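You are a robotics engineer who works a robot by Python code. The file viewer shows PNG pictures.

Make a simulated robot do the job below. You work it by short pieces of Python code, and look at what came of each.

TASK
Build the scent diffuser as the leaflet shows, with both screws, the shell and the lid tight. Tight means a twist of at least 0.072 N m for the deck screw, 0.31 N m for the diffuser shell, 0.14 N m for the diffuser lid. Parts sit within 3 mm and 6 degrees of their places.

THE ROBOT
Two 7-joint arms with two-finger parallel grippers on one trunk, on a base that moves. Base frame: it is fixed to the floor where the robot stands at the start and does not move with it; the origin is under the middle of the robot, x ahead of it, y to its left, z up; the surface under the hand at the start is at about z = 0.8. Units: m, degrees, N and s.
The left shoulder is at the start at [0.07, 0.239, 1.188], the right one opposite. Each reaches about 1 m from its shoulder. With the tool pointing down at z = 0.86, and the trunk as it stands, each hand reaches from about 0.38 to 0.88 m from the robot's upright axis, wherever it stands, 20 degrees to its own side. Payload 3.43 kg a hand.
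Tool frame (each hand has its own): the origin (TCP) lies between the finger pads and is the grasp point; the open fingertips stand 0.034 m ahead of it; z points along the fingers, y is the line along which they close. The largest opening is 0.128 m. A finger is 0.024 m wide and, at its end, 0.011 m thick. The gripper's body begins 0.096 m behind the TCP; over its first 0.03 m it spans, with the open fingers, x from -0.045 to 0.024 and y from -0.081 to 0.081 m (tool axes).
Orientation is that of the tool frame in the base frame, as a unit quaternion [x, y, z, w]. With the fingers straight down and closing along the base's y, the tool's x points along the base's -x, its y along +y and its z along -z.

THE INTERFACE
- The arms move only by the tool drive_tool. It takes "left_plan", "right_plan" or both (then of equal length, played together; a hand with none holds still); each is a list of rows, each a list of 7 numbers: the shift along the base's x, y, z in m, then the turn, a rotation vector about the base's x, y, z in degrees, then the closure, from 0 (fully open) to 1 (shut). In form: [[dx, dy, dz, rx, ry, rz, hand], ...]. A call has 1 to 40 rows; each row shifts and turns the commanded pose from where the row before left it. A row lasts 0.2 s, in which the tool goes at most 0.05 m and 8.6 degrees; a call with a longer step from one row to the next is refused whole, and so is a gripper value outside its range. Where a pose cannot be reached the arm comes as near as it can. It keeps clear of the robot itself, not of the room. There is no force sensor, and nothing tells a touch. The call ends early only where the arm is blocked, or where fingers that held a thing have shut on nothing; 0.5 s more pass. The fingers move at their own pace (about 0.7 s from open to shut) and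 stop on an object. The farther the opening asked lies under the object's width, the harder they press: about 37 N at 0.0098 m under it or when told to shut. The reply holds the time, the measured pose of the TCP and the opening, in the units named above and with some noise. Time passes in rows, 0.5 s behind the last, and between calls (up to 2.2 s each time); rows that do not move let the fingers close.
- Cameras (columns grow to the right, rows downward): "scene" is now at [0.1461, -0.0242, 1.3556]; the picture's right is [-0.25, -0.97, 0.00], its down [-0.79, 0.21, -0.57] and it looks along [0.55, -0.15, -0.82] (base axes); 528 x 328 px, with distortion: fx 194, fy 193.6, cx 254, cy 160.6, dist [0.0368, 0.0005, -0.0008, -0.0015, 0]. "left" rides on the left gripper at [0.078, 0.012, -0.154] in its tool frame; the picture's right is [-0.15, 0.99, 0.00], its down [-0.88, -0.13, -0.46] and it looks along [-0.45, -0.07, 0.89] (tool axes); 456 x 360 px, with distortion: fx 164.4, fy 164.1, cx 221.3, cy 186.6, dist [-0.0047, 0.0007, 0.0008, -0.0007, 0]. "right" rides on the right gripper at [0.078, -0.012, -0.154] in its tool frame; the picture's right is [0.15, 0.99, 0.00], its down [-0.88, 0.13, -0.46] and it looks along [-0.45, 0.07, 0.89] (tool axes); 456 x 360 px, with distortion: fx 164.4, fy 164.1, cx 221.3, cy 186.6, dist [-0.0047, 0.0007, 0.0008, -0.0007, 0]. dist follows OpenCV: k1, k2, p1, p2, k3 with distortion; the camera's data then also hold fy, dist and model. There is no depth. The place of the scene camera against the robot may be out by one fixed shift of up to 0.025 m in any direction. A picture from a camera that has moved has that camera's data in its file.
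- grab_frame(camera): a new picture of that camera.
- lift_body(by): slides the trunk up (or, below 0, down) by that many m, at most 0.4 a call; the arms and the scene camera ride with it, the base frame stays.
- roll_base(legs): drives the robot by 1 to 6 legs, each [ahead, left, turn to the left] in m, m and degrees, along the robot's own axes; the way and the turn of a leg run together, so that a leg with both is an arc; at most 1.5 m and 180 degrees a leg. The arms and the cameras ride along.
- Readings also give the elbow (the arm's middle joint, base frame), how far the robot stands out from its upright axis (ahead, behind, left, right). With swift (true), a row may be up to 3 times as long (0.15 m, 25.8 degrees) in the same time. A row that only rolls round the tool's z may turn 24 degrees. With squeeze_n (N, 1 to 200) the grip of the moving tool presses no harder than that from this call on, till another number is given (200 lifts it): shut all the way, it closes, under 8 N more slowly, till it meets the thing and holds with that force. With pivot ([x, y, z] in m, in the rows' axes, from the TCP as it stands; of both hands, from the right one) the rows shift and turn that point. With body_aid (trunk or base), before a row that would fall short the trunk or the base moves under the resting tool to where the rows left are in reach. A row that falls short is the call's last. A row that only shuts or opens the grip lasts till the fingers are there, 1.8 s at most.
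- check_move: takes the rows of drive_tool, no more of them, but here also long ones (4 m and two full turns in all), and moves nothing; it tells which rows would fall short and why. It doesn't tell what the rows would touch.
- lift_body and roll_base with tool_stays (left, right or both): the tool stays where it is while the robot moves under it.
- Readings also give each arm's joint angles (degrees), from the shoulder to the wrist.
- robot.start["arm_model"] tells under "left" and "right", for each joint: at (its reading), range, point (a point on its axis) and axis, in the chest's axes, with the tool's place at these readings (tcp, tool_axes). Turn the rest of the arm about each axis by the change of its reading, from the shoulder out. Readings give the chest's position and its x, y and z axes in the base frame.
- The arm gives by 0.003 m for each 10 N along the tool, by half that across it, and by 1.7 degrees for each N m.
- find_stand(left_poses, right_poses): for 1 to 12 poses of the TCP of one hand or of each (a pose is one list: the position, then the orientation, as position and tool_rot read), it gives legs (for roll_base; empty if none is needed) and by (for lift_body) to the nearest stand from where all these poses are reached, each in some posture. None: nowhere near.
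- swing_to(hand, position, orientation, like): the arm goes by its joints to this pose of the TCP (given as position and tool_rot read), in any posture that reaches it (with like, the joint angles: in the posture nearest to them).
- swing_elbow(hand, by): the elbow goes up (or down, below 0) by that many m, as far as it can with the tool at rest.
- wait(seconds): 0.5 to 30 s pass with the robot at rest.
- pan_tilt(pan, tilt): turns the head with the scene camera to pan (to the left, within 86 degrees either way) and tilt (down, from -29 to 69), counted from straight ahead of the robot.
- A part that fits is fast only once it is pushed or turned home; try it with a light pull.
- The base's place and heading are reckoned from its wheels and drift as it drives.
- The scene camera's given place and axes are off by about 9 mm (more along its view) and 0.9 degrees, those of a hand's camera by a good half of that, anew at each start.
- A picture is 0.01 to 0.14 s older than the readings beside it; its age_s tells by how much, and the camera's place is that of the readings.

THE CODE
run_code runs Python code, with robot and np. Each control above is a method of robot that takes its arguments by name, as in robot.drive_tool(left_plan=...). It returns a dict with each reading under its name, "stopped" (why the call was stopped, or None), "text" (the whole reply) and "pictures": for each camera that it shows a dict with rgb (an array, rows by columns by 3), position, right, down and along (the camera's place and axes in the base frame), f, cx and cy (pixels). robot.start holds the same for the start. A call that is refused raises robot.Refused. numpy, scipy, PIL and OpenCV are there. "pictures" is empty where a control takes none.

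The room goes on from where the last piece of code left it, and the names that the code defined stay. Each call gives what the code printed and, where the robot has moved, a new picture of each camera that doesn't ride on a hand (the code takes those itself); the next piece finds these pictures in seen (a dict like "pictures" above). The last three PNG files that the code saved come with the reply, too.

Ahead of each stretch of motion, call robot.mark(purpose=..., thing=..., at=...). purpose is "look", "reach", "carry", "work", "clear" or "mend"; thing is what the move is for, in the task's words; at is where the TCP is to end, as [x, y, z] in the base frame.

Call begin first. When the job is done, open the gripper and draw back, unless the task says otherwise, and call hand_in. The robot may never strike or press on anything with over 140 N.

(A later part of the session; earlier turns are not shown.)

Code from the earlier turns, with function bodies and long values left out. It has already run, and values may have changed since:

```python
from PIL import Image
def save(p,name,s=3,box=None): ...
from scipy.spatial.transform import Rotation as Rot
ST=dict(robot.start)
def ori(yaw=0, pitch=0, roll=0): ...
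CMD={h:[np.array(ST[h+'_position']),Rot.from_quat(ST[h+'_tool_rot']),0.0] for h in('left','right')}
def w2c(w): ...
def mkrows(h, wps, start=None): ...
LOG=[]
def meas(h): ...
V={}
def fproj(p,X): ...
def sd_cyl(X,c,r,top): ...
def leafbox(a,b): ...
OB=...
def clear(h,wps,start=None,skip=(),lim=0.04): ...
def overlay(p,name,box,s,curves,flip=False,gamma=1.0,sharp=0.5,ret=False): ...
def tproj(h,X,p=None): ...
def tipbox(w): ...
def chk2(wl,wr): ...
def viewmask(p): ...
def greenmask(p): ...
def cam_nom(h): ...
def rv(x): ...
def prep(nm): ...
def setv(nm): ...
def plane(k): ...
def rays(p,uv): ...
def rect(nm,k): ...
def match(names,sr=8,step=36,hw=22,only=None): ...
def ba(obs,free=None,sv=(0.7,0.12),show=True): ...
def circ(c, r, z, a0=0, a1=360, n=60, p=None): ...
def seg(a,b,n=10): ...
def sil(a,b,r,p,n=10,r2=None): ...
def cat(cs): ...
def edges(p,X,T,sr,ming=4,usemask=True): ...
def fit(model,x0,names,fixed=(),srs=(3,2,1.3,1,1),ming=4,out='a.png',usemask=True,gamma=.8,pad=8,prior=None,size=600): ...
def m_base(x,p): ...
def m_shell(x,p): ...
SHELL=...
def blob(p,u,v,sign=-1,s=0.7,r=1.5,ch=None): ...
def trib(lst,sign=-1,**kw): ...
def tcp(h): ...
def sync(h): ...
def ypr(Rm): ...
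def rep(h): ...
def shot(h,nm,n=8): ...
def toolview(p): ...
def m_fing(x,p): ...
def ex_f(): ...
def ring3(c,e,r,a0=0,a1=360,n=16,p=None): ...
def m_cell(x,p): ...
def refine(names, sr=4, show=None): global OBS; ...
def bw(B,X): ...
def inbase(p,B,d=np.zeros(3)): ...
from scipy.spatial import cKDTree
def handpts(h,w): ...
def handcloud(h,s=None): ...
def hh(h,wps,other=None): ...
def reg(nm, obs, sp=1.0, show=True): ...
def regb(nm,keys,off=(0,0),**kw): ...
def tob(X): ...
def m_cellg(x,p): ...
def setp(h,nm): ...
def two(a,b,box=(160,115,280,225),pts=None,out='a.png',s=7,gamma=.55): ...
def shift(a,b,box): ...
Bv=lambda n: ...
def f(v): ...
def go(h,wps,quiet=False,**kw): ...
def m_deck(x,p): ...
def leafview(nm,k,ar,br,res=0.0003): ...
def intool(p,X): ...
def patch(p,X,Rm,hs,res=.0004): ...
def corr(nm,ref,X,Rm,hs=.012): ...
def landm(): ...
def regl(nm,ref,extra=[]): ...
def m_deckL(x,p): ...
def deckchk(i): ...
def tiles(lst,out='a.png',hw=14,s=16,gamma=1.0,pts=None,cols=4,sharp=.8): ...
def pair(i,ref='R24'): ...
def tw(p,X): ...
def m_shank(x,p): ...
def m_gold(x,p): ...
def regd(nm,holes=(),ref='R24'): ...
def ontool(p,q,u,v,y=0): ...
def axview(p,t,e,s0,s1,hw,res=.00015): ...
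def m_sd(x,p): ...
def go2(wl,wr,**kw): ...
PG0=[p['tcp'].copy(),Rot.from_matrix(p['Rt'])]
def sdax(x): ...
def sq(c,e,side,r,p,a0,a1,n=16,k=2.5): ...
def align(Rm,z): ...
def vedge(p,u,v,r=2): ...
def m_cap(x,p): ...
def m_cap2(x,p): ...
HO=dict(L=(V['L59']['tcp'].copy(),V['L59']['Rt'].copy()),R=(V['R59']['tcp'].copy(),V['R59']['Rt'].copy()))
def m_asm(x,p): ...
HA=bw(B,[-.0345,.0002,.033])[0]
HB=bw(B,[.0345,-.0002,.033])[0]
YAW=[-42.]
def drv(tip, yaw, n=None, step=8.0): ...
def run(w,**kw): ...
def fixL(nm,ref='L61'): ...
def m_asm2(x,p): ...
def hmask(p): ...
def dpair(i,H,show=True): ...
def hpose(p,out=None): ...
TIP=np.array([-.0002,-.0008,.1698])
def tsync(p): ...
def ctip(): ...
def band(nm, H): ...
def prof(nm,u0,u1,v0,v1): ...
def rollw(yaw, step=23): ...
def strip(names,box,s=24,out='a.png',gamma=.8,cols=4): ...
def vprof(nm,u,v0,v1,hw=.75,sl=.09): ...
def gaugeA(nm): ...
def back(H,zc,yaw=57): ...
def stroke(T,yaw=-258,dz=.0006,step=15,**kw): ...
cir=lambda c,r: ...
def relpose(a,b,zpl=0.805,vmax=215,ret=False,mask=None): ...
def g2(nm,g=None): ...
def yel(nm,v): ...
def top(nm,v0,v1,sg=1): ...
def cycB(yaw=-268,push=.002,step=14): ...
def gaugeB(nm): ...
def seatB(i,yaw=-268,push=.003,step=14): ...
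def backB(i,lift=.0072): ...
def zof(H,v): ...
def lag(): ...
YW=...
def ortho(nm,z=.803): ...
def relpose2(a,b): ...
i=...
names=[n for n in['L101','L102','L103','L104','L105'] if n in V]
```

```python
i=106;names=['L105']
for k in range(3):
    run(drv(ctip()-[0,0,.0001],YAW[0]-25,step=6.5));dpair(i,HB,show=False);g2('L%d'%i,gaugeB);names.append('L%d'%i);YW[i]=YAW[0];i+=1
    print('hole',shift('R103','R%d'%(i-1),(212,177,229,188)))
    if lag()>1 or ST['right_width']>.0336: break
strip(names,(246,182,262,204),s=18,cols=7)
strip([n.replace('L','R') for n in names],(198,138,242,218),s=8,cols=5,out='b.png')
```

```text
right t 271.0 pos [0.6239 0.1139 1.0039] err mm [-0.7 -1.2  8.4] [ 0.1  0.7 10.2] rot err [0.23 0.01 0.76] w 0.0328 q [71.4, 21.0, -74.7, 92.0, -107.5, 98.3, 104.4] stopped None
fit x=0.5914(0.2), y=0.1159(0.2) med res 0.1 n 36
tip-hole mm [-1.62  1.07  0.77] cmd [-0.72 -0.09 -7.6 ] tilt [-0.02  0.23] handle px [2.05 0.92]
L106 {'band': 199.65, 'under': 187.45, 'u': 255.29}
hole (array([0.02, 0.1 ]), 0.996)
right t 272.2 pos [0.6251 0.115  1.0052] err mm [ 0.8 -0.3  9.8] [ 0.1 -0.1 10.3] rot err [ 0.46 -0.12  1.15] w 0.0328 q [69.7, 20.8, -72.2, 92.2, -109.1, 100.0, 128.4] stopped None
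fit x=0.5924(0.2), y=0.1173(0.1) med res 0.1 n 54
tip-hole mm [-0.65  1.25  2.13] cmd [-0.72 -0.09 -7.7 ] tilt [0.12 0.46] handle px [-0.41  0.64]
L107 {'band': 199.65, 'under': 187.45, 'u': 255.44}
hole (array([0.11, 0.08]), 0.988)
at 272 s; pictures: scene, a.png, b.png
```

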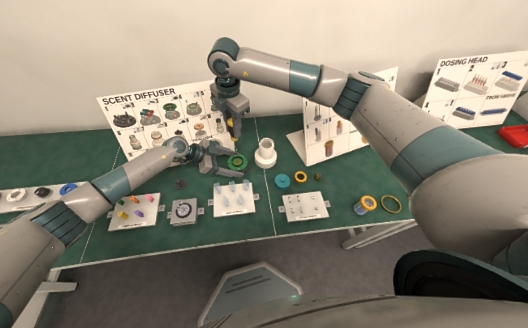

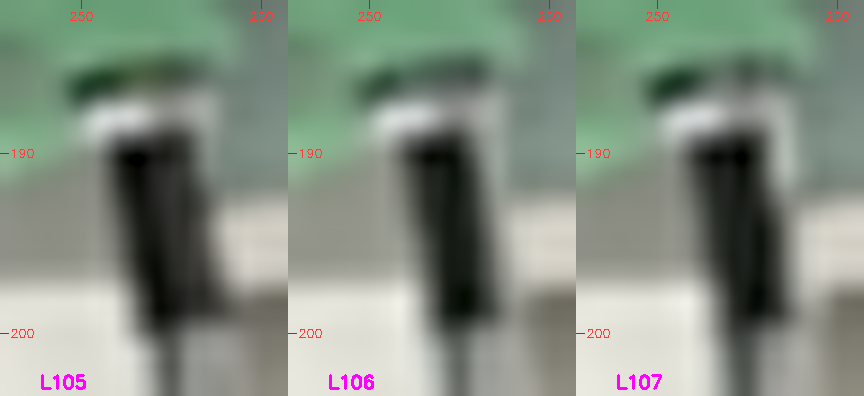

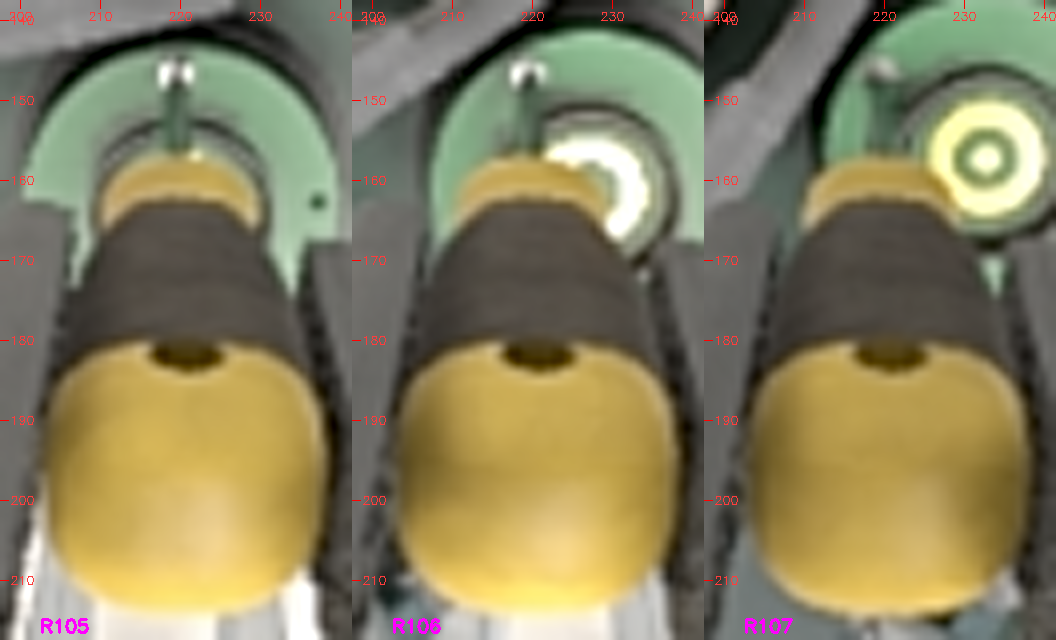

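```python
print(relpose2('R105','R106'),relpose2('R106','R107'))
run(drv(ctip(),YAW[0]-10,step=5));dpair(108,HB,show=False);g2('L108',gaugeB);YW[108]=YAW[0]
print(relpose2('R107','R108'),shift('R107','R108',(212,177,229,188)))
strip(['L106','L107','L108'],(246,182,262,204),s=18,cols=7)
```

```text
('R105', 'R106', 'extra lag', 0.042, 'sd', 0.098, 88, 0.06) ('R106', 'R107', 'extra lag', 0.397, 'sd', 0.045, 89, 0.11)
right t 273.0 pos [0.6256 0.1142 1.0055] err mm [ 1.4 -1.2 10.1] [-0.   0.1 10.3] rot err [ 0.36 -0.21  1.48] w 0.0328 q [69.1, 20.5, -71.2, 92.2, -109.8, 100.8, 137.8] stopped None
fit x=0.5929(0.2), y=0.1164(0.2) med res 0.18 n 58
tip-hole mm [-0.34  0.93  2.43] cmd [-0.72 -0.09 -7.7 ] tilt [0.21 0.37] handle px [-0.06  0.51]
L108 {'band': 199.65, 'under': 187.4, 'u': 255.48}
('R107', 'R108', 'extra lag', 0.475, 'sd', 0.033, 78, 0.06) (array([ 0.05, -0.09]), 0.993)
at 273 s; pictures: scene, a.png
```

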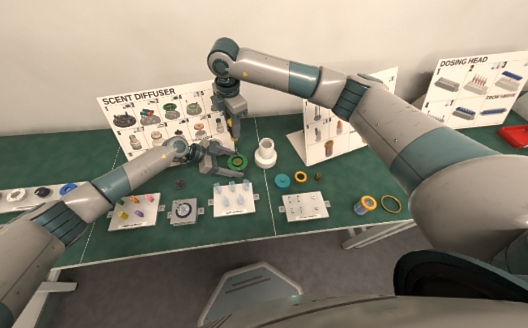

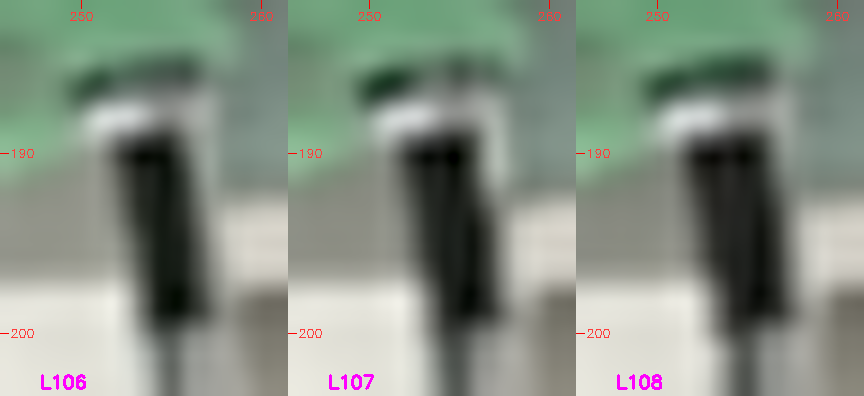

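```python
for nm in ['L97','L99','L101','L103','L105','L106','L107','L108']: print(nm,'bg',shift('L97',nm,(320,105,430,200))[0],shift('L97',nm,(10,140,140,230))[0],shift('L97',nm,(205,205,245,232))[0],'base',shift('L97',nm,(195,160,240,195))[0])
strip(['L97','L99','L100','L101','L102','L104','L105','L106','L107','L108'],(186,191,198,201),s=20,cols=5)
strip(['R103','R106','R107','R108'],(192,150,250,222),s=7,cols=5,out='b.png')
for h,e,r in LOG[-12:]: print(r['t'],r['right_width'],r['left_width'],r['left_joint angles'])
```

```text
L97 bg [0. 0.] [0. 0.] [0. 0.] base [0. 0.]
L99 bg [0.04 0.01] [ 0.06 -0.03] [-0.02  0.01] base [-0.   -0.03]
L101 bg [-0.02  0.06] [ 0.01 -0.04] [-0.01 -0.  ] base [ 0.02 -0.03]
L103 bg [ 0.08 -0.01] [-0.01  0.02] [0.02 0.  ] base [ 0.03 -0.01]
L105 bg [ 0.23 -0.06] [0.02 0.01] [ 0.1  -0.03] base [ 0.05 -0.02]
L106 bg [ 0.31 -0.22] [0.17 0.12] [0.25 0.01] base [ 0.06 -0.02]
L107 bg [ 0.32 -0.37] [0.41 0.25] [ 0.49 -0.06] base [ 0.05 -0.02]
L108 bg [ 0.37 -0.41] [0.53 0.31] [ 0.64 -0.07] base [ 0.04 -0.02]
258.7 0.0328 0.0922 [46.8, 23.3, -71.8, 79.4, -87.2, 47.0, 121.3]
261.2 0.0328 0.0922 [46.8, 23.2, -71.8, 79.2, -87.2, 47.1, 121.1]
262.4 0.0328 0.0922 [46.8, 23.2, -71.8, 79.3, -87.2, 47.1, 121.2]
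263.7 0.0328 0.0922 [46.8, 23.2, -71.8, 79.2, -87.1, 47.1, 121.1]
264.9 0.0328 0.0922 [46.8, 23.2, -71.8, 79.2, -87.2, 47.1, 121.1]
266.1 0.0328 0.0922 [46.8, 23.2, -71.8, 79.2, -87.2, 47.1, 121.1]
267.1 0.0328 0.0922 [46.8, 23.2, -71.8, 79.2, -87.2, 47.1, 121.1]
268.3 0.0328 0.0922 [46.8, 23.2, -71.8, 79.2, -87.1, 47.1, 121.0]
269.6 0.0328 0.0922 [46.8, 23.2, -71.8, 79.2, -87.1, 47.1, 121.0]
271.0 0.0328 0.0922 [46.8, 23.2, -71.8, 79.2, -87.0, 47.2, 120.9]
272.2 0.0328 0.0922 [46.8, 23.2, -71.8, 79.1, -86.9, 47.3, 120.6]
273.0 0.0328 0.0922 [46.8, 23.1, -71.8, 79.0, -86.8, 47.4, 120.4]
at 273 s; pictures: a.png, b.png
```

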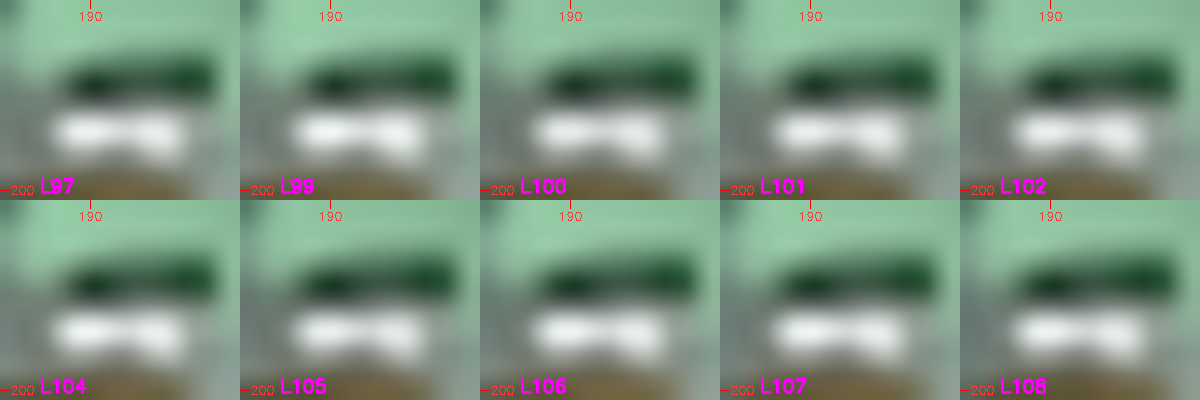

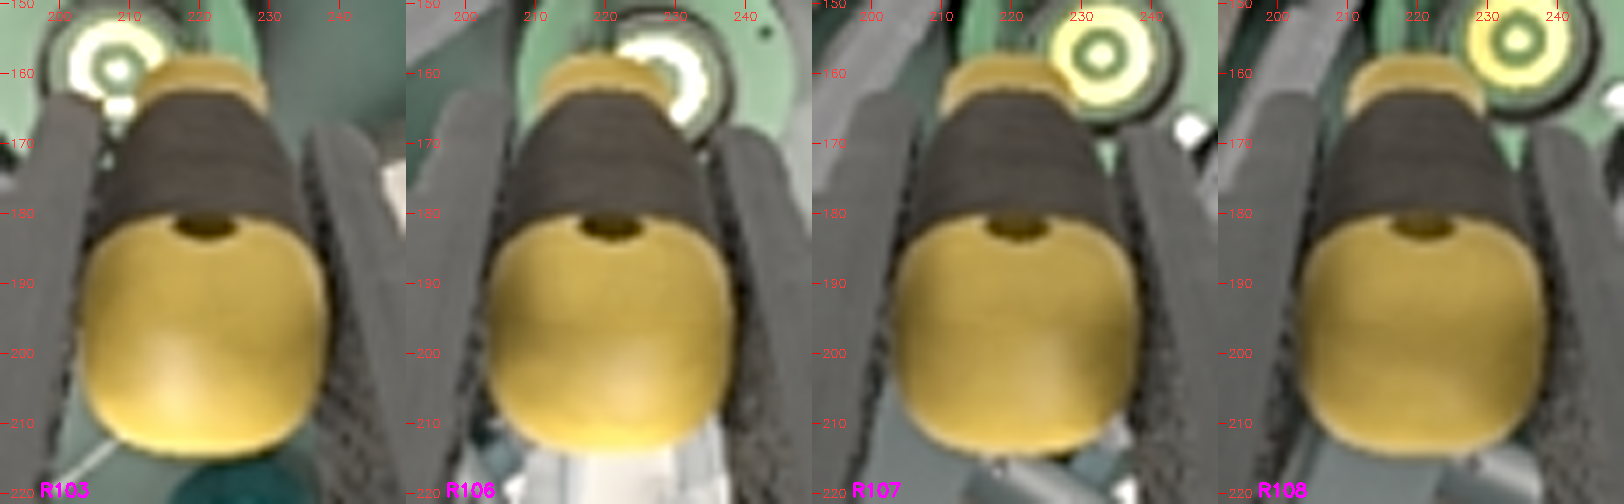

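```python
for h,e,r in LOG:
    if 198<r['t']<216: print(r['t'],r['left_joint angles'])
robot.mark(purpose='reach',thing='deck screw',at=[float(x) for x in HA+[0,0,.008+.1698]])
oz=-.0068;y=YAW[0];T=ctip()
run(drv(T+[0,0,.008],y+1,n=2)+drv(HB+[-.001,0,.019+oz],y+17,n=2)+drv(HA+[0,0,.019+oz],-110,step=8.5)+drv(HA+[-.0005,0,.008+oz],-93,n=2))
pr,pl=dpair(109,HA);g2('L109')
```

```text
199.4 [46.7, 23.2, -71.8, 79.2, -87.2, 47.0, 121.1]
200.0 [46.7, 23.2, -71.8, 79.1, -87.2, 47.0, 121.0]
201.5 [46.7, 23.2, -71.8, 79.2, -87.2, 47.0, 121.1]
203.7 [46.8, 23.2, -71.8, 79.2, -87.1, 47.1, 121.0]
209.3 [46.8, 23.3, -71.9, 79.5, -87.3, 47.0, 121.3]
215.0 [46.7, 23.2, -71.8, 79.2, -87.1, 47.0, 121.0]
right t 277.6 pos [0.5573 0.1183 1.0113] err mm [ 0.2 -0.7  7. ] [ 0.5 -1.3  6.3] rot err [-0.26 -0.19  0.33] w 0.0328 q [76.5, 24.6, -84.1, 105.7, -102.3, 93.6, -7.3] stopped None
fit x=0.5910(0.2), y=0.1182(0.1) med res 0.19 n 71
tip-hole mm [ 0.7  -2.1   8.19] cmd [-0.5  0.   1.2] tilt [ 0.19 -0.26] handle px [ 0.81 -0.26]
L109 {'band': 213.7, 'under': 196.2, 'peak': 197.05}
at 278 s; pictures: scene, a.png
```

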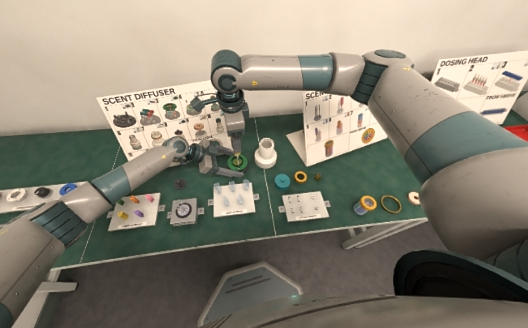

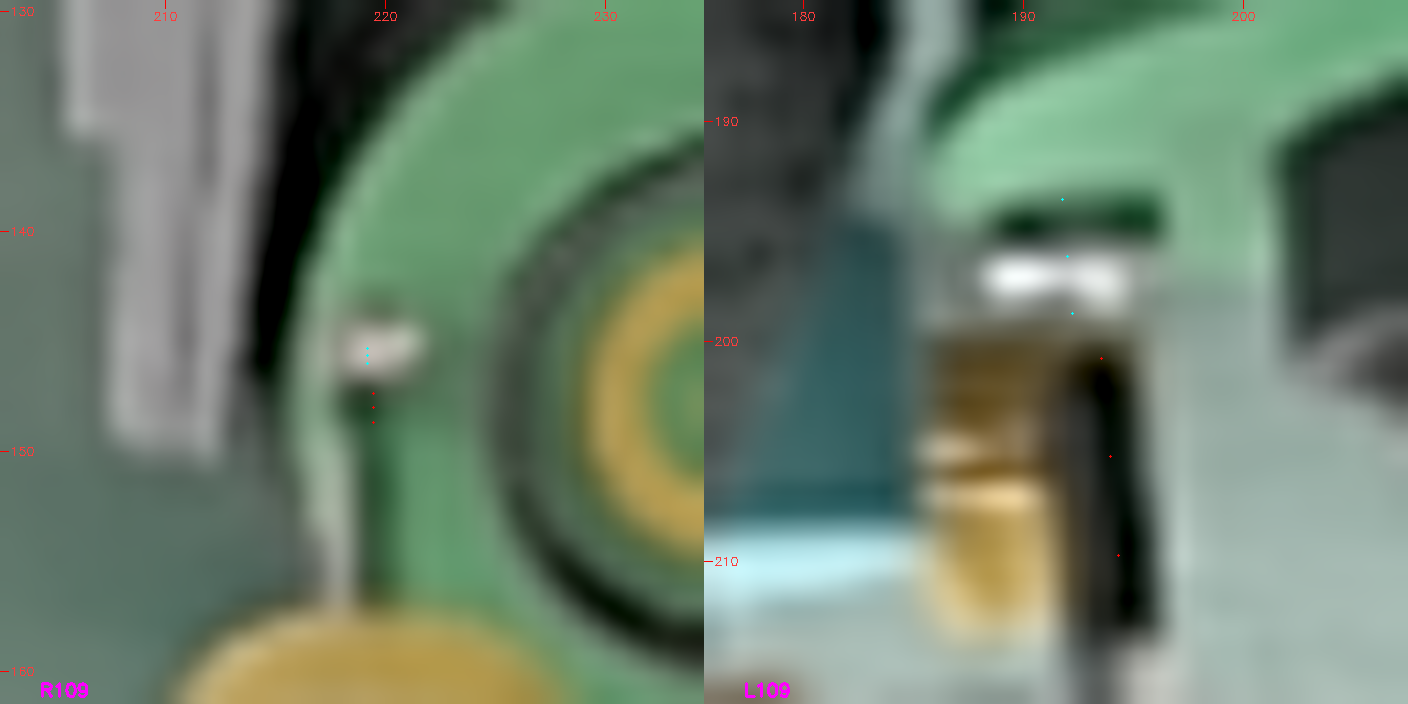

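```python
robot.mark(purpose='work',thing='deck screw',at=[float(x) for x in HA+[0,0,.002+.1698]])
T=ctip()+[-.0006,.0017,0];T2=T-[0,0,(213.7-208.35)/930+.003]
run(drv(T-[0,0,.001],-60,n=4)+drv(T2,-60,n=2)+drv(T2,-85,step=6.5))
dpair(110,HA,show=False);g2('L110');YW[110]=-85;i=111;names=['L109','L110'];print(ST['left_joint angles'])
for k in range(3):
    if lag()>1 or ST['right_width']>.0336 or gaugeA(names[-1])['band']>209.2: break
    run(drv(ctip()-[0,0,.00005],YAW[0]-22,step=7.5));dpair(i,HA,show=False);g2('L%d'%i);names.append('L%d'%i);YW[i]=YAW[0];i+=1;print(ST['left_joint angles'])
strip(names,(183,188,203,217),s=16,cols=5)
```

```text
right t 280.1 pos [0.5572 0.1183 1.0048] err mm [ 0.8 -2.5  9.3] [ 0.2 -2.1 11.2] rot err [ 0.14 -0.32  0.46] w 0.0328 q [76.2, 24.6, -84.5, 105.6, -102.7, 92.8, -15.5] stopped None
fit x=0.5906(0.2), y=0.1172(0.2) med res 0.1 n 65
tip-hole mm [ 1.32 -0.04  1.72] cmd [-1.1   1.7  -7.55] tilt [0.31 0.14] handle px [ 0.56 -0.51]
L110 {'band': 209.1, 'under': 196.2, 'peak': 197.05}
[46.8, 23.1, -71.8, 79.0, -87.0, 47.2, 120.7]
right t 281.1 pos [0.5568 0.1181 1.0063] err mm [ 0.4 -2.4 10.8] [-0.1 -2.1 11.2] rot err [-0.04 -0.48  0.86] w 0.0328 q [74.9, 24.5, -82.8, 105.7, -103.7, 94.3, 5.8] stopped None
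fit x=0.5913(0.2), y=0.1169(0.2) med res 0.2 n 76
tip-hole mm [ 0.8  -0.11  3.17] cmd [-1.1  1.7 -7.6] tilt [ 0.48 -0.04] handle px [ 1.52 -0.48]
L111 {'band': 208.95, 'under': 196.2, 'peak': 197.0}
[46.8, 23.1, -71.8, 79.0, -87.0, 47.2, 120.7]
right t 282.3 pos [0.5569 0.1185 1.0047] err mm [ 0.5 -1.7  9.3] [ 1.1 -0.7 10.7] rot err [-0.21 -0.19  0.54] w 0.0328 q [73.5, 24.3, -80.8, 105.5, -104.4, 96.0, 27.6] stopped None
fit x=0.5907(0.1), y=0.1176(0.1) med res 0.11 n 88
tip-hole mm [ 0.63 -0.72  1.61] cmd [-1.1   1.7  -7.65] tilt [ 0.2  -0.21] handle px [0.61 0.22]
L112 {'band': 209.05, 'under': 196.2, 'peak': 197.05}
[46.8, 23.1, -71.8, 79.0, -87.0, 47.2, 120.8]
right t 283.3 pos [0.5574 0.1173 1.0043] err mm [ 1.2 -2.6  8.9] [ 0.7 -1.  10.3] rot err [-0.23 -0.24  0.95] w 0.0328 q [72.4, 24.1, -79.7, 105.7, -105.3, 97.0, 49.1] stopped None
fit x=0.5928(0.2), y=0.1163(0.1) med res 0.19 n 95
tip-hole mm [-0.62 -0.31  1.24] cmd [-1.1  1.7 -7.7] tilt [ 0.24 -0.23] handle px [0.52 0.24]
L113 {'band': 208.3, 'under': 196.25, 'peak': 197.05}
[46.7, 23.0, -71.7, 78.8, -86.8, 47.4, 120.2]
at 283 s; pictures: scene, a.png
```

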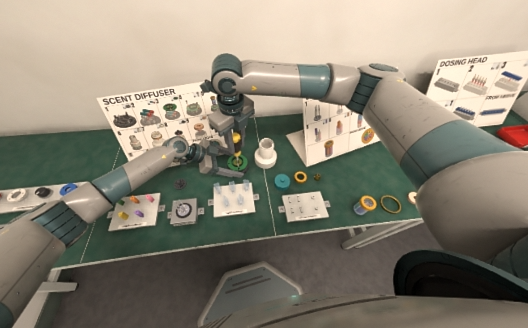

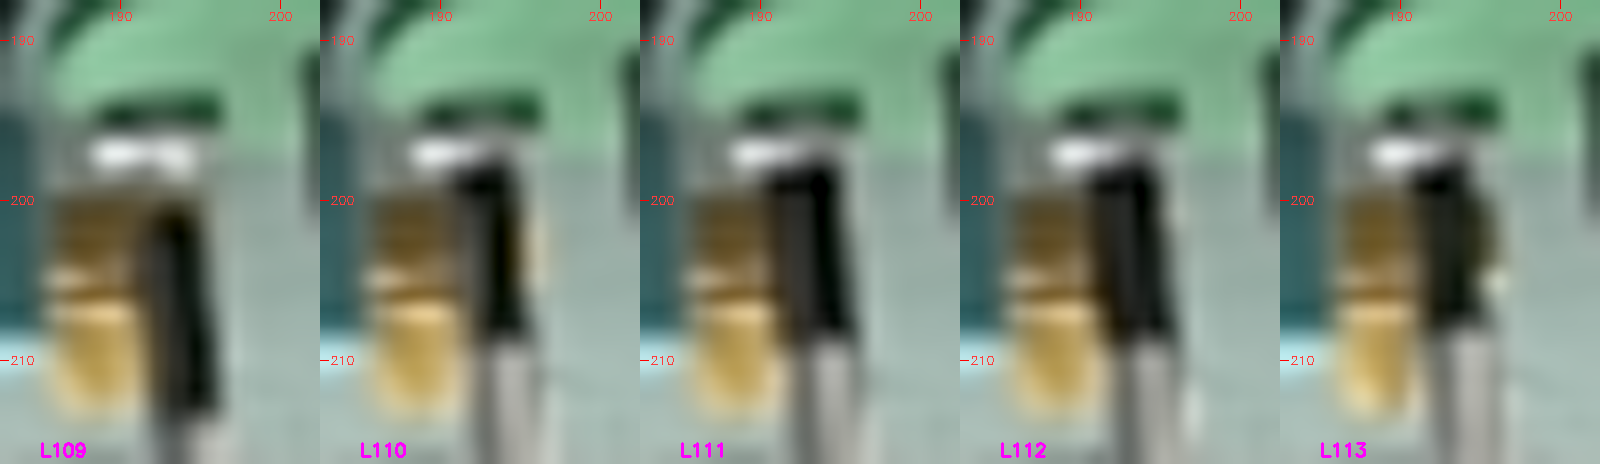

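```python
run(drv(ctip(),YAW[0]-10,step=5));dpair(114,HA,show=False);g2('L114');YW[114]=YAW[0];print(ST['left_joint angles'],relpose2('R113','R114'))
for nm in ['L112','L113','L114']: print(nm,'bg',shift('L109',nm,(320,105,430,200))[0],shift('L109',nm,(10,140,140,230))[0],shift('L109',nm,(205,205,245,232))[0])
strip(['L112','L113','L114'],(183,188,203,217),s=16,cols=5)
```

```text
right t 284.1 pos [0.5559 0.1187 1.0043] err mm [-0.2 -1.2  8.9] [ 0.6 -0.9 10.3] rot err [-0.19 -0.17  1.3 ] w 0.0328 q [71.7, 24.0, -78.8, 105.6, -105.7, 97.8, 58.5] stopped None
fit x=0.5914(0.1), y=0.1174(0.1) med res 0.1 n 95
tip-hole mm [-0.81  0.03  1.22] cmd [-1.1  1.7 -7.7] tilt [ 0.17 -0.19] handle px [0.78 0.37]
L114 {'band': 208.3, 'under': 196.25, 'peak': 197.05}
[46.8, 23.0, -71.7, 78.6, -86.6, 47.5, 119.9] ('R113', 'R114', 'extra lag', 0.36, 'sd', 0.026, 134, 0.08)
L112 bg [ 0.25 -0.05] [-0.03  0.03] [ 0.09 -0.01]
L113 bg [ 0.51 -0.43] [0.2  0.19] [ 0.45 -0.07]
L114 bg [ 0.64 -0.66] [0.32 0.33] [ 0.61 -0.1 ]
at 284 s; pictures: scene, a.png
```

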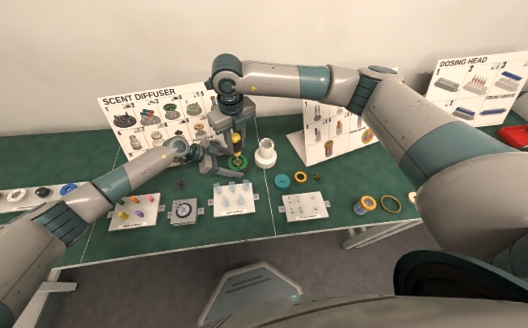

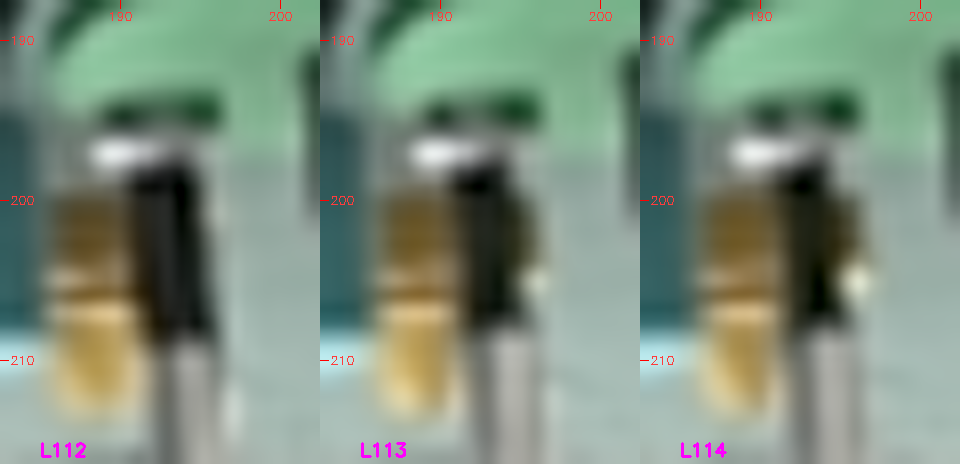

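```python
for h,e,r in LOG:
    if 100<r['t']<137:
        es=[('left',e[0]),('right',e[1])] if h=='both' else [(h,e)]
        for hh_,x in es: print(r['t'],hh_,x[0].round(4),np.round(ypr(x[1]),1),round(.128*(1-x[2]),3),r[hh_+'_position'],r[hh_+'_joint angles'])
print(HO,PG0)
for k,v in OB.items(): print(k,v)
```

```text
102.7 right [0.6255 0.1146 0.955 ] [178.  -0.   0.] 0.0 [0.6268, 0.1148, 0.953] [67.9, 20.4, -76.7, 89.0, -111.0, 94.7, 67.5]
104.3 right [0.6273 0.1152 0.8823] [178.  -0.   0.] 0.0 [0.6273, 0.1167, 0.8818] [62.9, 19.4, -79.3, 84.2, -115.7, 88.1, 64.9]
105.5 right [0.6265 0.1144 0.8775] [178.  -0.   0.] 0.0 [0.626, 0.1152, 0.8764] [62.6, 19.4, -79.4, 84.0, -116.0, 87.7, 64.8]
106.6 right [0.6271 0.1149 0.874 ] [178.  -0.   0.] 0.0 [0.6263, 0.1149, 0.8728] [62.4, 19.3, -79.5, 83.5, -116.2, 87.4, 64.5]
108.4 right [0.6071 0.1099 0.924 ] [178.  -0.   0.] 0.04 [0.6081, 0.1101, 0.9234] [64.8, 22.0, -78.0, 92.2, -113.7, 92.4, 69.0]
110.1 left [0.5935 0.1601 0.8731] [ 88.3 -60.1   0.2] 0.102 [0.5923, 0.1584, 0.8725] [39.3, 24.9, -57.0, 81.2, -81.1, 53.8, -68.6]
110.1 right [0.588 0.106 1.03 ] [-164.   -5.   -5.] 0.04 [0.5884, 0.1087, 1.0297] [70.9, 27.2, -73.1, 104.7, -106.2, 94.7, 57.0]
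113.4 left [0.3621 0.3962 0.8814] [82.5  3.   0. ] 0.04 [0.3603, 0.3951, 0.8782] [49.8, 47.9, -85.3, 135.8, -127.4, 94.1, -11.6]
113.4 right [0.5341 0.1304 1.1872] [-92. -45.   0.] 0.055 [0.5351, 0.1317, 1.1874] [68.6, 40.4, -55.8, 117.9, -83.6, 71.6, -16.0]
114.6 left [0.3611 0.3962 0.8364] [82.3  3.   0. ] 0.04 [0.3609, 0.3952, 0.8367] [46.2, 47.2, -87.2, 131.1, -132.3, 90.2, -13.7]
115.1 left [0.3611 0.3962 0.8364] [82.3  3.   0. ] 0.0 [0.3607, 0.3951, 0.8369] [46.2, 47.1, -87.3, 131.2, -132.7, 90.4, -13.5]
121.4 left [0.54 0.3  1.05] [-92.  45.   0.] 0.0 [0.541, 0.2976, 1.0498] [59.8, 49.8, -66.0, 112.2, -80.1, 60.8, 139.6]
123.5 right [0.5376 0.2399 1.0724] [-92.  -45.    0.3] 0.046 [0.5356, 0.2408, 1.0707] [60.2, 28.0, -64.8, 113.1, -101.7, 64.4, -13.1]
124.9 right [0.5386 0.2401 1.0717] [-91.7 -45.    0.2] 0.0 [0.5394, 0.2413, 1.0721] [60.5, 27.7, -64.7, 112.5, -101.4, 64.6, -13.5]
126.0 left [0.5401 0.2962 1.0511] [-91.7  45.   -0.3] 0.05 [0.5412, 0.2971, 1.0498] [59.7, 49.8, -65.9, 112.3, -80.2, 60.6, 139.7]
129.9 left [0.5915 0.1338 0.8422] [-92.  50.   0.] 0.104 [0.591, 0.1305, 0.8404] [47.4, 23.3, -71.9, 80.2, -87.2, 47.7, 122.2]
129.9 right [0.5565 0.1175 1.04  ] [-42.  -0.   0.] 0.0 [0.5566, 0.1167, 1.04] [79.1, 25.0, -82.8, 106.3, -98.6, 95.1, -57.5]
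131.6 left [0.5919 0.1347 0.8322] [-92.  50.   0.] 0.0 [0.5923, 0.1348, 0.8324] [46.8, 23.3, -71.9, 79.4, -87.3, 47.0, 121.4]
135.3 right [0.5524 0.122  1.0141] [52. -0.  0.] 0.0 [0.5535, 0.1197, 1.0147] [80.5, 25.0, -88.9, 106.3, -98.9, 89.2, -150.9]
136.2 right [0.5557 0.1195 1.0121] [52. -0.  0.] 0.0 [0.5565, 0.1171, 1.0115] [80.4, 25.2, -89.0, 105.6, -99.0, 89.0, -151.7]
{'L': (array([0.54  , 0.2984, 1.0502]), array([[ 0.0203,  0.9995, -0.026 ],
       [ 0.7044, -0.0327, -0.709 ],
       [-0.7095, -0.0039, -0.7047]])), 'R': (array([0.5392, 0.2415, 1.0719]), array([[ 0.019 ,  0.9994,  0.028 ],
       [ 0.7086, -0.0332,  0.7048],
       [ 0.7054,  0.0064, -0.7088]]))} [array([0.3617, 0.3956, 0.8376]), Rotation.from_matrix(array([[-0.1343, -0.9909,  0.0069],
                            [-0.9895,  0.1345,  0.053 ],
                            [-0.0534,  0.0003, -0.9986]]))]
leafL ('b', array([0.7372, 0.3221, 0.9376]), array([[-0.0348,  0.4995,  0.8656],
       [ 0.9994,  0.0197,  0.0288],
       [-0.0027,  0.8661, -0.4999]]), array([0.2142, 0.158 , 0.003 ]))
leafR ('b', array([ 0.617 , -0.3717,  0.9395]), array([[-0.1276,  0.4973,  0.8582],
       [ 0.9918,  0.0663,  0.109 ],
       [-0.0027,  0.8651, -0.5017]]), array([0.2154, 0.158 , 0.003 ]))
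shell ('c', [0.5963, -0.006], 0.047, 0.85)
neck ('c', [0.5963, -0.006], 0.03, 0.913)
sleeves ('b', [0.457, 0.163, 0.84], array([[ 0.9914,  0.1305,  0.    ],
       [-0.1305,  0.9914, -0.    ],
       [-0.    ,  0.    ,  1.    ]]), array([0.036, 0.062, 0.04 ]))
sltray ('b', [0.447, 0.165, 0.8], array([[ 0.9914,  0.1305,  0.    ],
       [-0.1305,  0.9914, -0.    ],
       [-0.    ,  0.    ,  1.    ]]), array([0.061, 0.075, 0.011]))
frame ('c', [0.441, 0.342], 0.02, 0.91)
fix ('b', [0.441, 0.342, 0.8], array([[ 0.9914,  0.1305,  0.    ],
       [-0.1305,  0.9914, -0.    ],
       [-0.    ,  0.    ,  1.    ]]), array([0.042, 0.042, 0.032]))
wicks ('b', [0.49, 0.51, 0.8], array([[ 0.9914,  0.1305,  0.    ],
       [-0.1305,  0.9914, -0.    ],
       [-0.    ,  0.    ,  1.    ]]), array([0.06, 0.08, 0.07]))
holder ('c', [0.562, 0.353], 0.025, 0.83)
lid ('c', [0.465, -0.04], 0.03, 0.85)
yring ('c', [0.47, -0.123], 0.025, 0.818)
core ('c', [0.29, -0.262], 0.025, 0.9)
tray ('b', [0.353, -0.092, 0.8], array([[ 0.9914,  0.1305,  0.    ],
       [-0.1305,  0.9914, -0.    ],
       [-0.    ,  0.    ,  1.    ]]), array([0.05 , 0.075, 0.035]))
asm ('c', array([0.5909, 0.1163]), 0.0465, 0.843)
at 284 s; pictures: none, as the robot has not moved
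```

```python
a_=np.linspace(0,2*np.pi,12,endpoint=False)
DRV=np.vstack([np.c_[r_*np.cos(a_),r_*np.sin(a_),a_*0+z] for z in np.arange(-.025,.171,.005) for r_ in[.017 if z<.07 else .003]])
def hh2(wl,wr,ER=None,EL=None):
    rl,el=mkrows('left',wl);rr,er=mkrows('right',wr)
    while len(rl)<len(rr): rl.append([0]*6+[el[2]])
    while len(rr)<len(rl): rr.append([0]*6+[er[2]])
    S={h:list(CMD[h]) for h in CMD};out=[]
    for a,b in zip(rl,rr):
        C={}
        for h,r_,E in(('left',a,EL),('right',b,ER)):
            S[h]=[S[h][0]+r_[:3],Rot.from_rotvec(np.radians(r_[3:6]))*S[h][1],r_[6] if r_[6]<.99 else w2c(ST[h+'_width'])];C[h]=handcloud(h,S[h])
            if E is not None: C[h]=np.vstack([C[h],S[h][1].apply(E)+S[h][0]])
        out.append(cKDTree(C['left']).query(C['right'])[0].min())
    print('hand-hand',np.round(out,3))
# book the known standing error of the right arm into its commanded place (no motion)
CMD['right'][0]=CMD['right'][0]+[.0005,-.001,.0068]
PLh,RLh=HO['L'][0],Rot.from_matrix(HO['L'][1]);PRh,RRh=HO['R'][0],Rot.from_matrix(HO['R'][1])
pre=PLh-RLh.apply([0,0,.05])
wl=[dict(n=2),dict(c=w2c(.104),n=1),dict(p=[.591,.152,.87],n=2),dict(p=[.57,.27,.985],R=RLh,n=4),dict(p=pre,c=w2c(.05),n=4)]
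p0=CMD['right'][0]
wr=[dict(p=p0+[0,0,.008],R=Rot.from_euler('z',1,degrees=True)*CMD['right'][1],n=2),dict(p=p0+[0,0,.03],R=ori(-145),n=2),dict(p=[.553,.118,1.055],R=ori(-121),n=3),dict(p=PRh,R=RRh,n=8)]
clear('left',wl,skip=());clear('right',wr);hh2(wl,wr,DRV);chk2(wl,wr)
```

```text
left 13 rows; near: {'asm': (-0.042, 'finger', 0), 'table': (0.001, 'finger', 0), 'leafL': (0.008, 'finger', 2), 'sleeves': (0.021, 'finger', 5), 'holder': (0.032, 'cam', 2), 'sltray': (0.02, 'finger', 2)}
right 15 rows; near: {}
hand-hand [0.009 0.01  0.017 0.02  0.018 0.035 0.064 0.069 0.075 0.065 0.06  0.059
 0.062 0.045 0.03 ]
15 every row is in reach
at 284 s; pictures: scene
```

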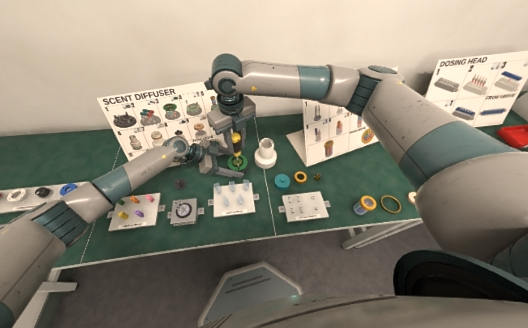

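```python
wl=[dict(n=3),dict(c=w2c(.104),n=1),dict(n=1),dict(p=[.591,.152,.87],n=2),dict(p=[.57,.27,.985],R=RLh,n=4),dict(p=pre,c=w2c(.05),n=4)]
wr=[dict(p=p0+[0,0,.008],R=Rot.from_euler('z',1,degrees=True)*CMD['right'][1],n=2),dict(p=p0+[.001,-.002,.035],R=ori(-145),n=2),dict(p=[.558,.110,1.07],R=ori(-115),n=4),dict(p=PRh,R=RRh,n=9)]
clear('left',wl);hh2(wl,wr,DRV)
robot.mark(purpose='carry',thing='screwdriver',at=[float(x) for x in PRh])
go2(wl,wr)
pl=shot('left','L115');pr=shot('right','R115')
ax=tw(pr,[TIP*[1,1,0]+[0,0,z] for z in np.arange(0,.171,.01)])
Image.fromarray(np.hstack([overlay(p,None,(120,60,330,300),3,[fproj(p,ax)],ret=True) for p in(pl,pr)])).save('a.png')
print(intool(pl,tw(pr,[[0,0,.055],TIP])))
print((RLh.inv().apply(PRh+RRh.apply([[0,0,.055],TIP])-PLh)))
```

```text
left 15 rows; near: {'asm': (-0.042, 'finger', 0), 'table': (0.001, 'finger', 0), 'leafL': (0.008, 'finger', 3), 'sleeves': (0.021, 'finger', 7), 'holder': (0.032, 'cam', 4), 'sltray': (0.02, 'finger', 4)}
hand-hand [0.009 0.01  0.015 0.028 0.034 0.033 0.035 0.047 0.049 0.057 0.067 0.061
 0.054 0.052 0.057 0.043 0.03 ]
left t 288.0 pos [0.5414 0.3346 1.0884] err mm [0.1 0.7 3. ] [-0.5  1.1  2. ] rot err [-0.02 -0.33  0.09] w 0.0501 q [61.5, 53.9, -62.6, 112.7, -75.0, 64.2, 137.3] stopped None
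right t 288.0 pos [0.5393 0.2432 1.0708] err mm [ 0.1  1.8 -1.1] [ 0.1  2.4 -1. ] rot err [-0.04 -0.61 -0.08] w 0.0328 q [61.2, 27.9, -66.2, 112.9, -102.4, 63.3, -12.8] stopped None
[[0.0032 0.0015 0.0772]
 [0.118  0.0022 0.0773]]
[[-0.0005  0.0014  0.0251]
 [ 0.1143  0.0015  0.0252]]
at 288 s; pictures: scene, a.png
```

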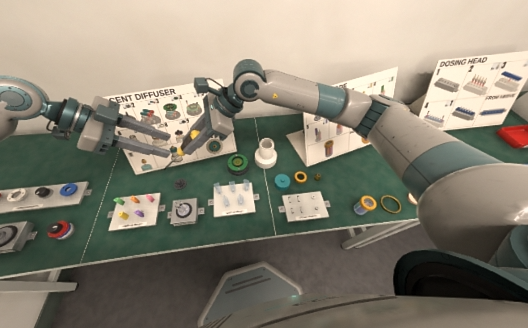

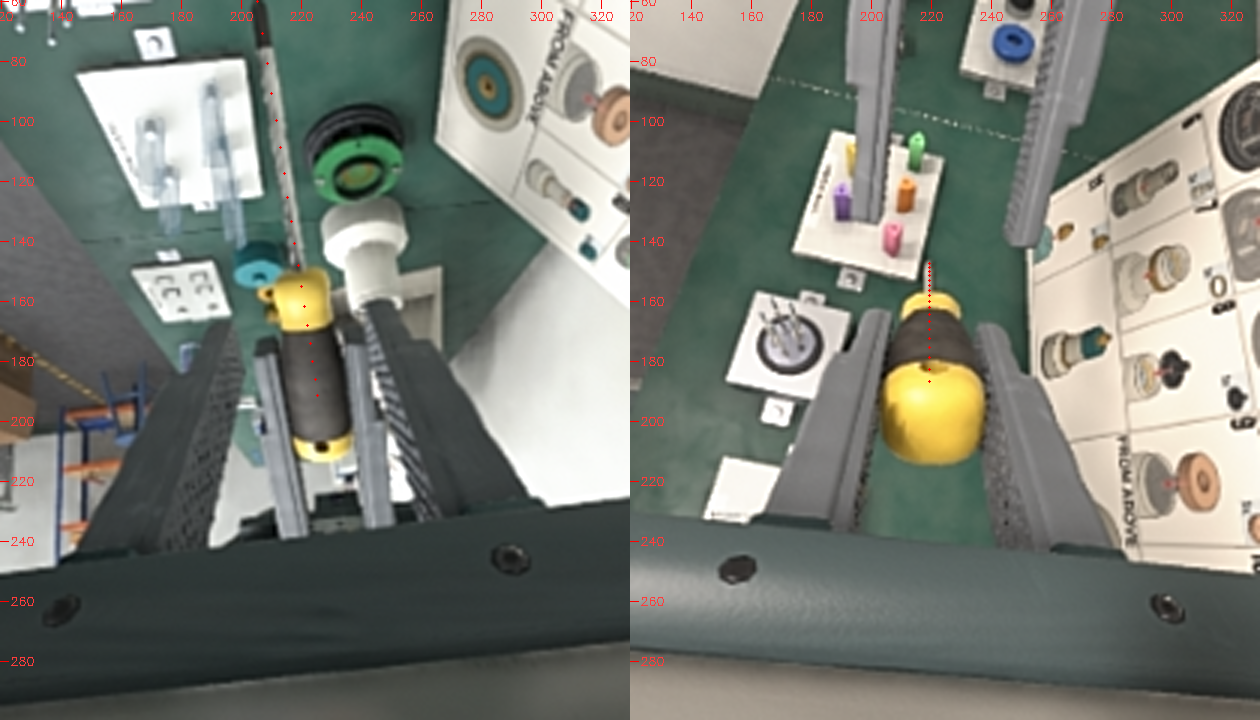

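```python
P=CMD['left'][0]+RLh.apply([.0035,.0008,.0515])
robot.mark(purpose='reach',thing='screwdriver',at=[float(x) for x in P])
go('left',[dict(p=P-RLh.apply([0,0,.012]),c=w2c(.044),n=2),dict(p=P,c=w2c(.04),n=2),dict(c=1,n=1)],squeeze_n=35)
pl=shot('left','L116');pr=shot('right','R116')
print(intool(pl,tw(pr,[[0,0,.055],TIP])))
print([k for k in V if k[0]=='L' and k[1:3] in('55','56','57','58','59','60')])
Image.fromarray(np.hstack([overlay(p,None,(120,40,330,280),2,[],ret=True) for p in(V['L58'],pl,pr)])).save('a.png')
```

```text
left t 289.7 pos [0.5406 0.3011 1.0494] err mm [-0.3  1.3  2.8] [-0.2  1.   1.2] rot err [ 0.12 -0.14  0.05] w 0.0261 q [60.2, 50.3, -66.9, 112.2, -80.0, 60.0, 139.1] stopped None
[[-0.0007  0.0007  0.0255]
 [ 0.1141  0.0013  0.0256]]
['L55', 'L56', 'L57', 'L59', 'L60']
Traceback (most recent call last):
  File "code139", line 7, in <module>
    Image.fromarray(np.hstack([overlay(p,None,(120,40,330,280),2,[],ret=True) for p in(V['L58'],pl,pr)])).save('a.png')
                                                                                       ~^^^^^^^
KeyError: 'L58'
at 290 s; pictures: scene
```

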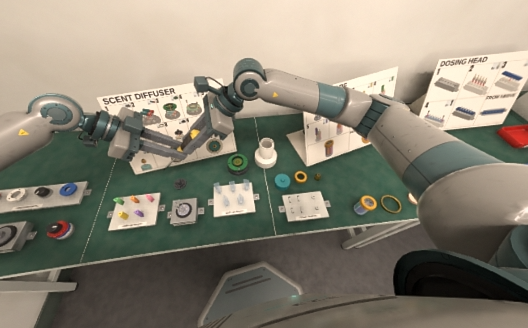

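```python
Image.fromarray(np.hstack([overlay(p,None,(120,40,330,280),2,[],ret=True) for p in(V['L57'],pl,pr)])).save('a.png')
Image.fromarray(np.rot90(overlay(V['R115'],None,(250,30,456,260),5,[],ret=True),1)).save('b.png')
X=np.array([.29,-.262,.85])
for k,p in V.items():
    try:
        uv=fproj(p,X)[0];d=(X-p['position'])@p['along']
        if d>0 and 10<uv[0]<p['flt'].shape[1]-10 and 10<uv[1]<(230 if p['hand']!='scene' else 320): print(k,uv.round(),round(np.linalg.norm(X-p['position']),2),end='; ')
    except Exception as e: print(k,'x',end='; ')
```

```text
S0 [326. 203.] 0.59; S1 [326. 203.] 0.59; S2 [374. 197.] 0.73; L4 [302.  32.] 0.72; L5 [303.  31.] 0.72; L6 [303.  31.] 0.72; L7 [303.  31.] 0.72; L8 [332.  12.] 0.58; S10 [374. 197.] 0.73; R25 [159. 222.] 0.24; R47 [318. 217.] 0.26; L53 [321.  29.] 0.61; L56 [181. 188.] 0.81; S56 [362. 206.] 0.79; L57 [181. 188.] 0.81; S57 [362. 206.] 0.79; L59 [181. 188.] 0.81; L60 [152. 224.] 0.64; L61 [151. 228.] 0.64; L62 [151. 228.] 0.64; L63 [151. 228.] 0.64; L64 [151. 228.] 0.64; L65 [151. 228.] 0.64; L66 [151. 228.] 0.64; L67 [151. 228.] 0.64; L68 [151. 228.] 0.64; L69 [151. 228.] 0.64; L70 [151. 228.] 0.64; L71 [151. 228.] 0.64; L72 [151. 228.] 0.64; L73 [151. 228.] 0.64; L74 [151. 228.] 0.64; L75 [151. 228.] 0.64; L76 [151. 228.] 0.64; L77 [151. 228.] 0.64; L78 [151. 228.] 0.64; L79 [151. 228.] 0.64; L80 [151. 228.] 0.64; L81 [151. 228.] 0.64; L82 [151. 228.] 0.64; L83 [151. 228.] 0.64; L84 [151. 228.] 0.64; L85 [151. 228.] 0.64; L86 [151. 228.] 0.64; L87 [151. 228.] 0.64; L88 [151. 228.] 0.64; L89 [151. 228.] 0.64; L90 [151. 228.] 0.64; L91 [151. 228.] 0.64; L92 [151. 228.] 0.64; L93 [151. 228.] 0.64; L94 [151. 228.] 0.64; L95 [151. 228.] 0.64; L96 [151. 228.] 0.64; L97 [151. 228.] 0.64; L98 [151. 228.] 0.64; L99 [151.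 228.] 0.64; L100 [151. 228.] 0.64; L101 [151. 228.] 0.64; L102 [151. 228.] 0.64; L103 [151. 228.] 0.64; L104 [151. 228.] 0.64; L105 [151. 228.] 0.64; R106 [443. 198.] 0.61; L106 [151. 228.] 0.64; L107 [151. 228.] 0.64; L108 [151. 228.] 0.64; L109 [151. 228.] 0.64; L110 [151. 228.] 0.64; L111 [151. 228.] 0.64; L112 [151. 228.] 0.64; L113 [151. 228.] 0.64; L114 [151. 228.] 0.64; L115 [183. 183.] 0.85; L116 [181. 189.] 0.81;
at 290 s; pictures: a.png, b.png
```

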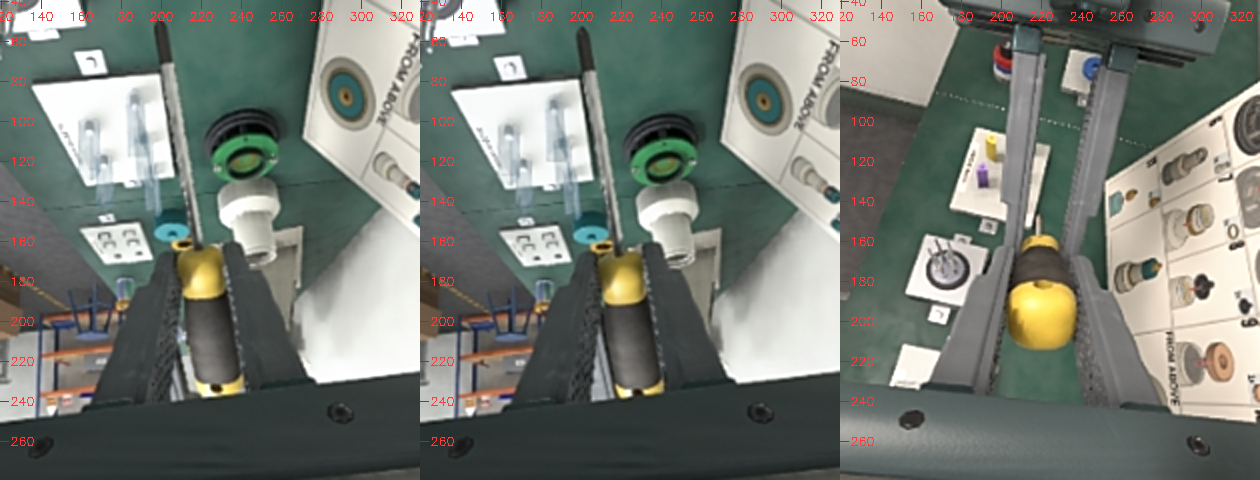

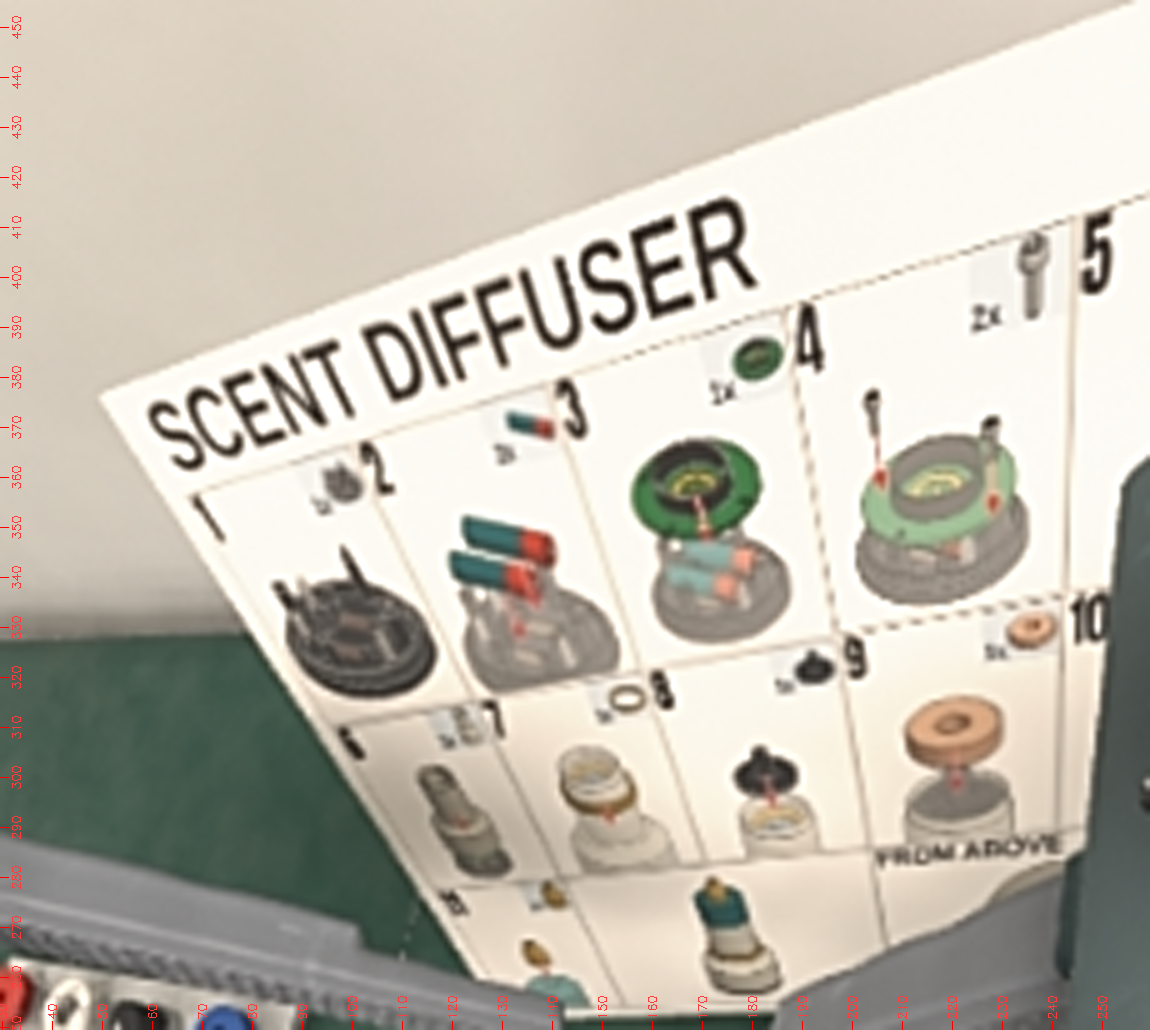

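```python
ps=shot('scene','S116',12)
tiles([('S0',[.29,-.262,.84]),('S2',[.29,-.262,.84]),('S116',[.29,-.262,.84]),('R25',[.29,-.262,.84]),('R47',[.29,-.262,.84]),('R106',[.29,-.262,.84]),('L53',[.29,-.262,.84]),('L116',[.29,-.262,.84])],hw=26,s=8,pts=[[[.29,-.262,z] for z in np.arange(.8,.901,.02)]])
save(ps,'b.png',6,(220,120,440,240))
print(SHELL)
```

```text
{'x': 0.5963177332768098, 'y': -0.005932217995178327, 'r': 0.04685640528594482, 'z0': 0.8, 'z1': 0.8343032515496428, 'z2': 0.855, 'z3': 0.9124661971830602, 'ri': 0.024378230699409212, 'rt': 0.02794514635279628, 'rn': 0.02937838485261182}
at 290 s; pictures: a.png, b.png
```

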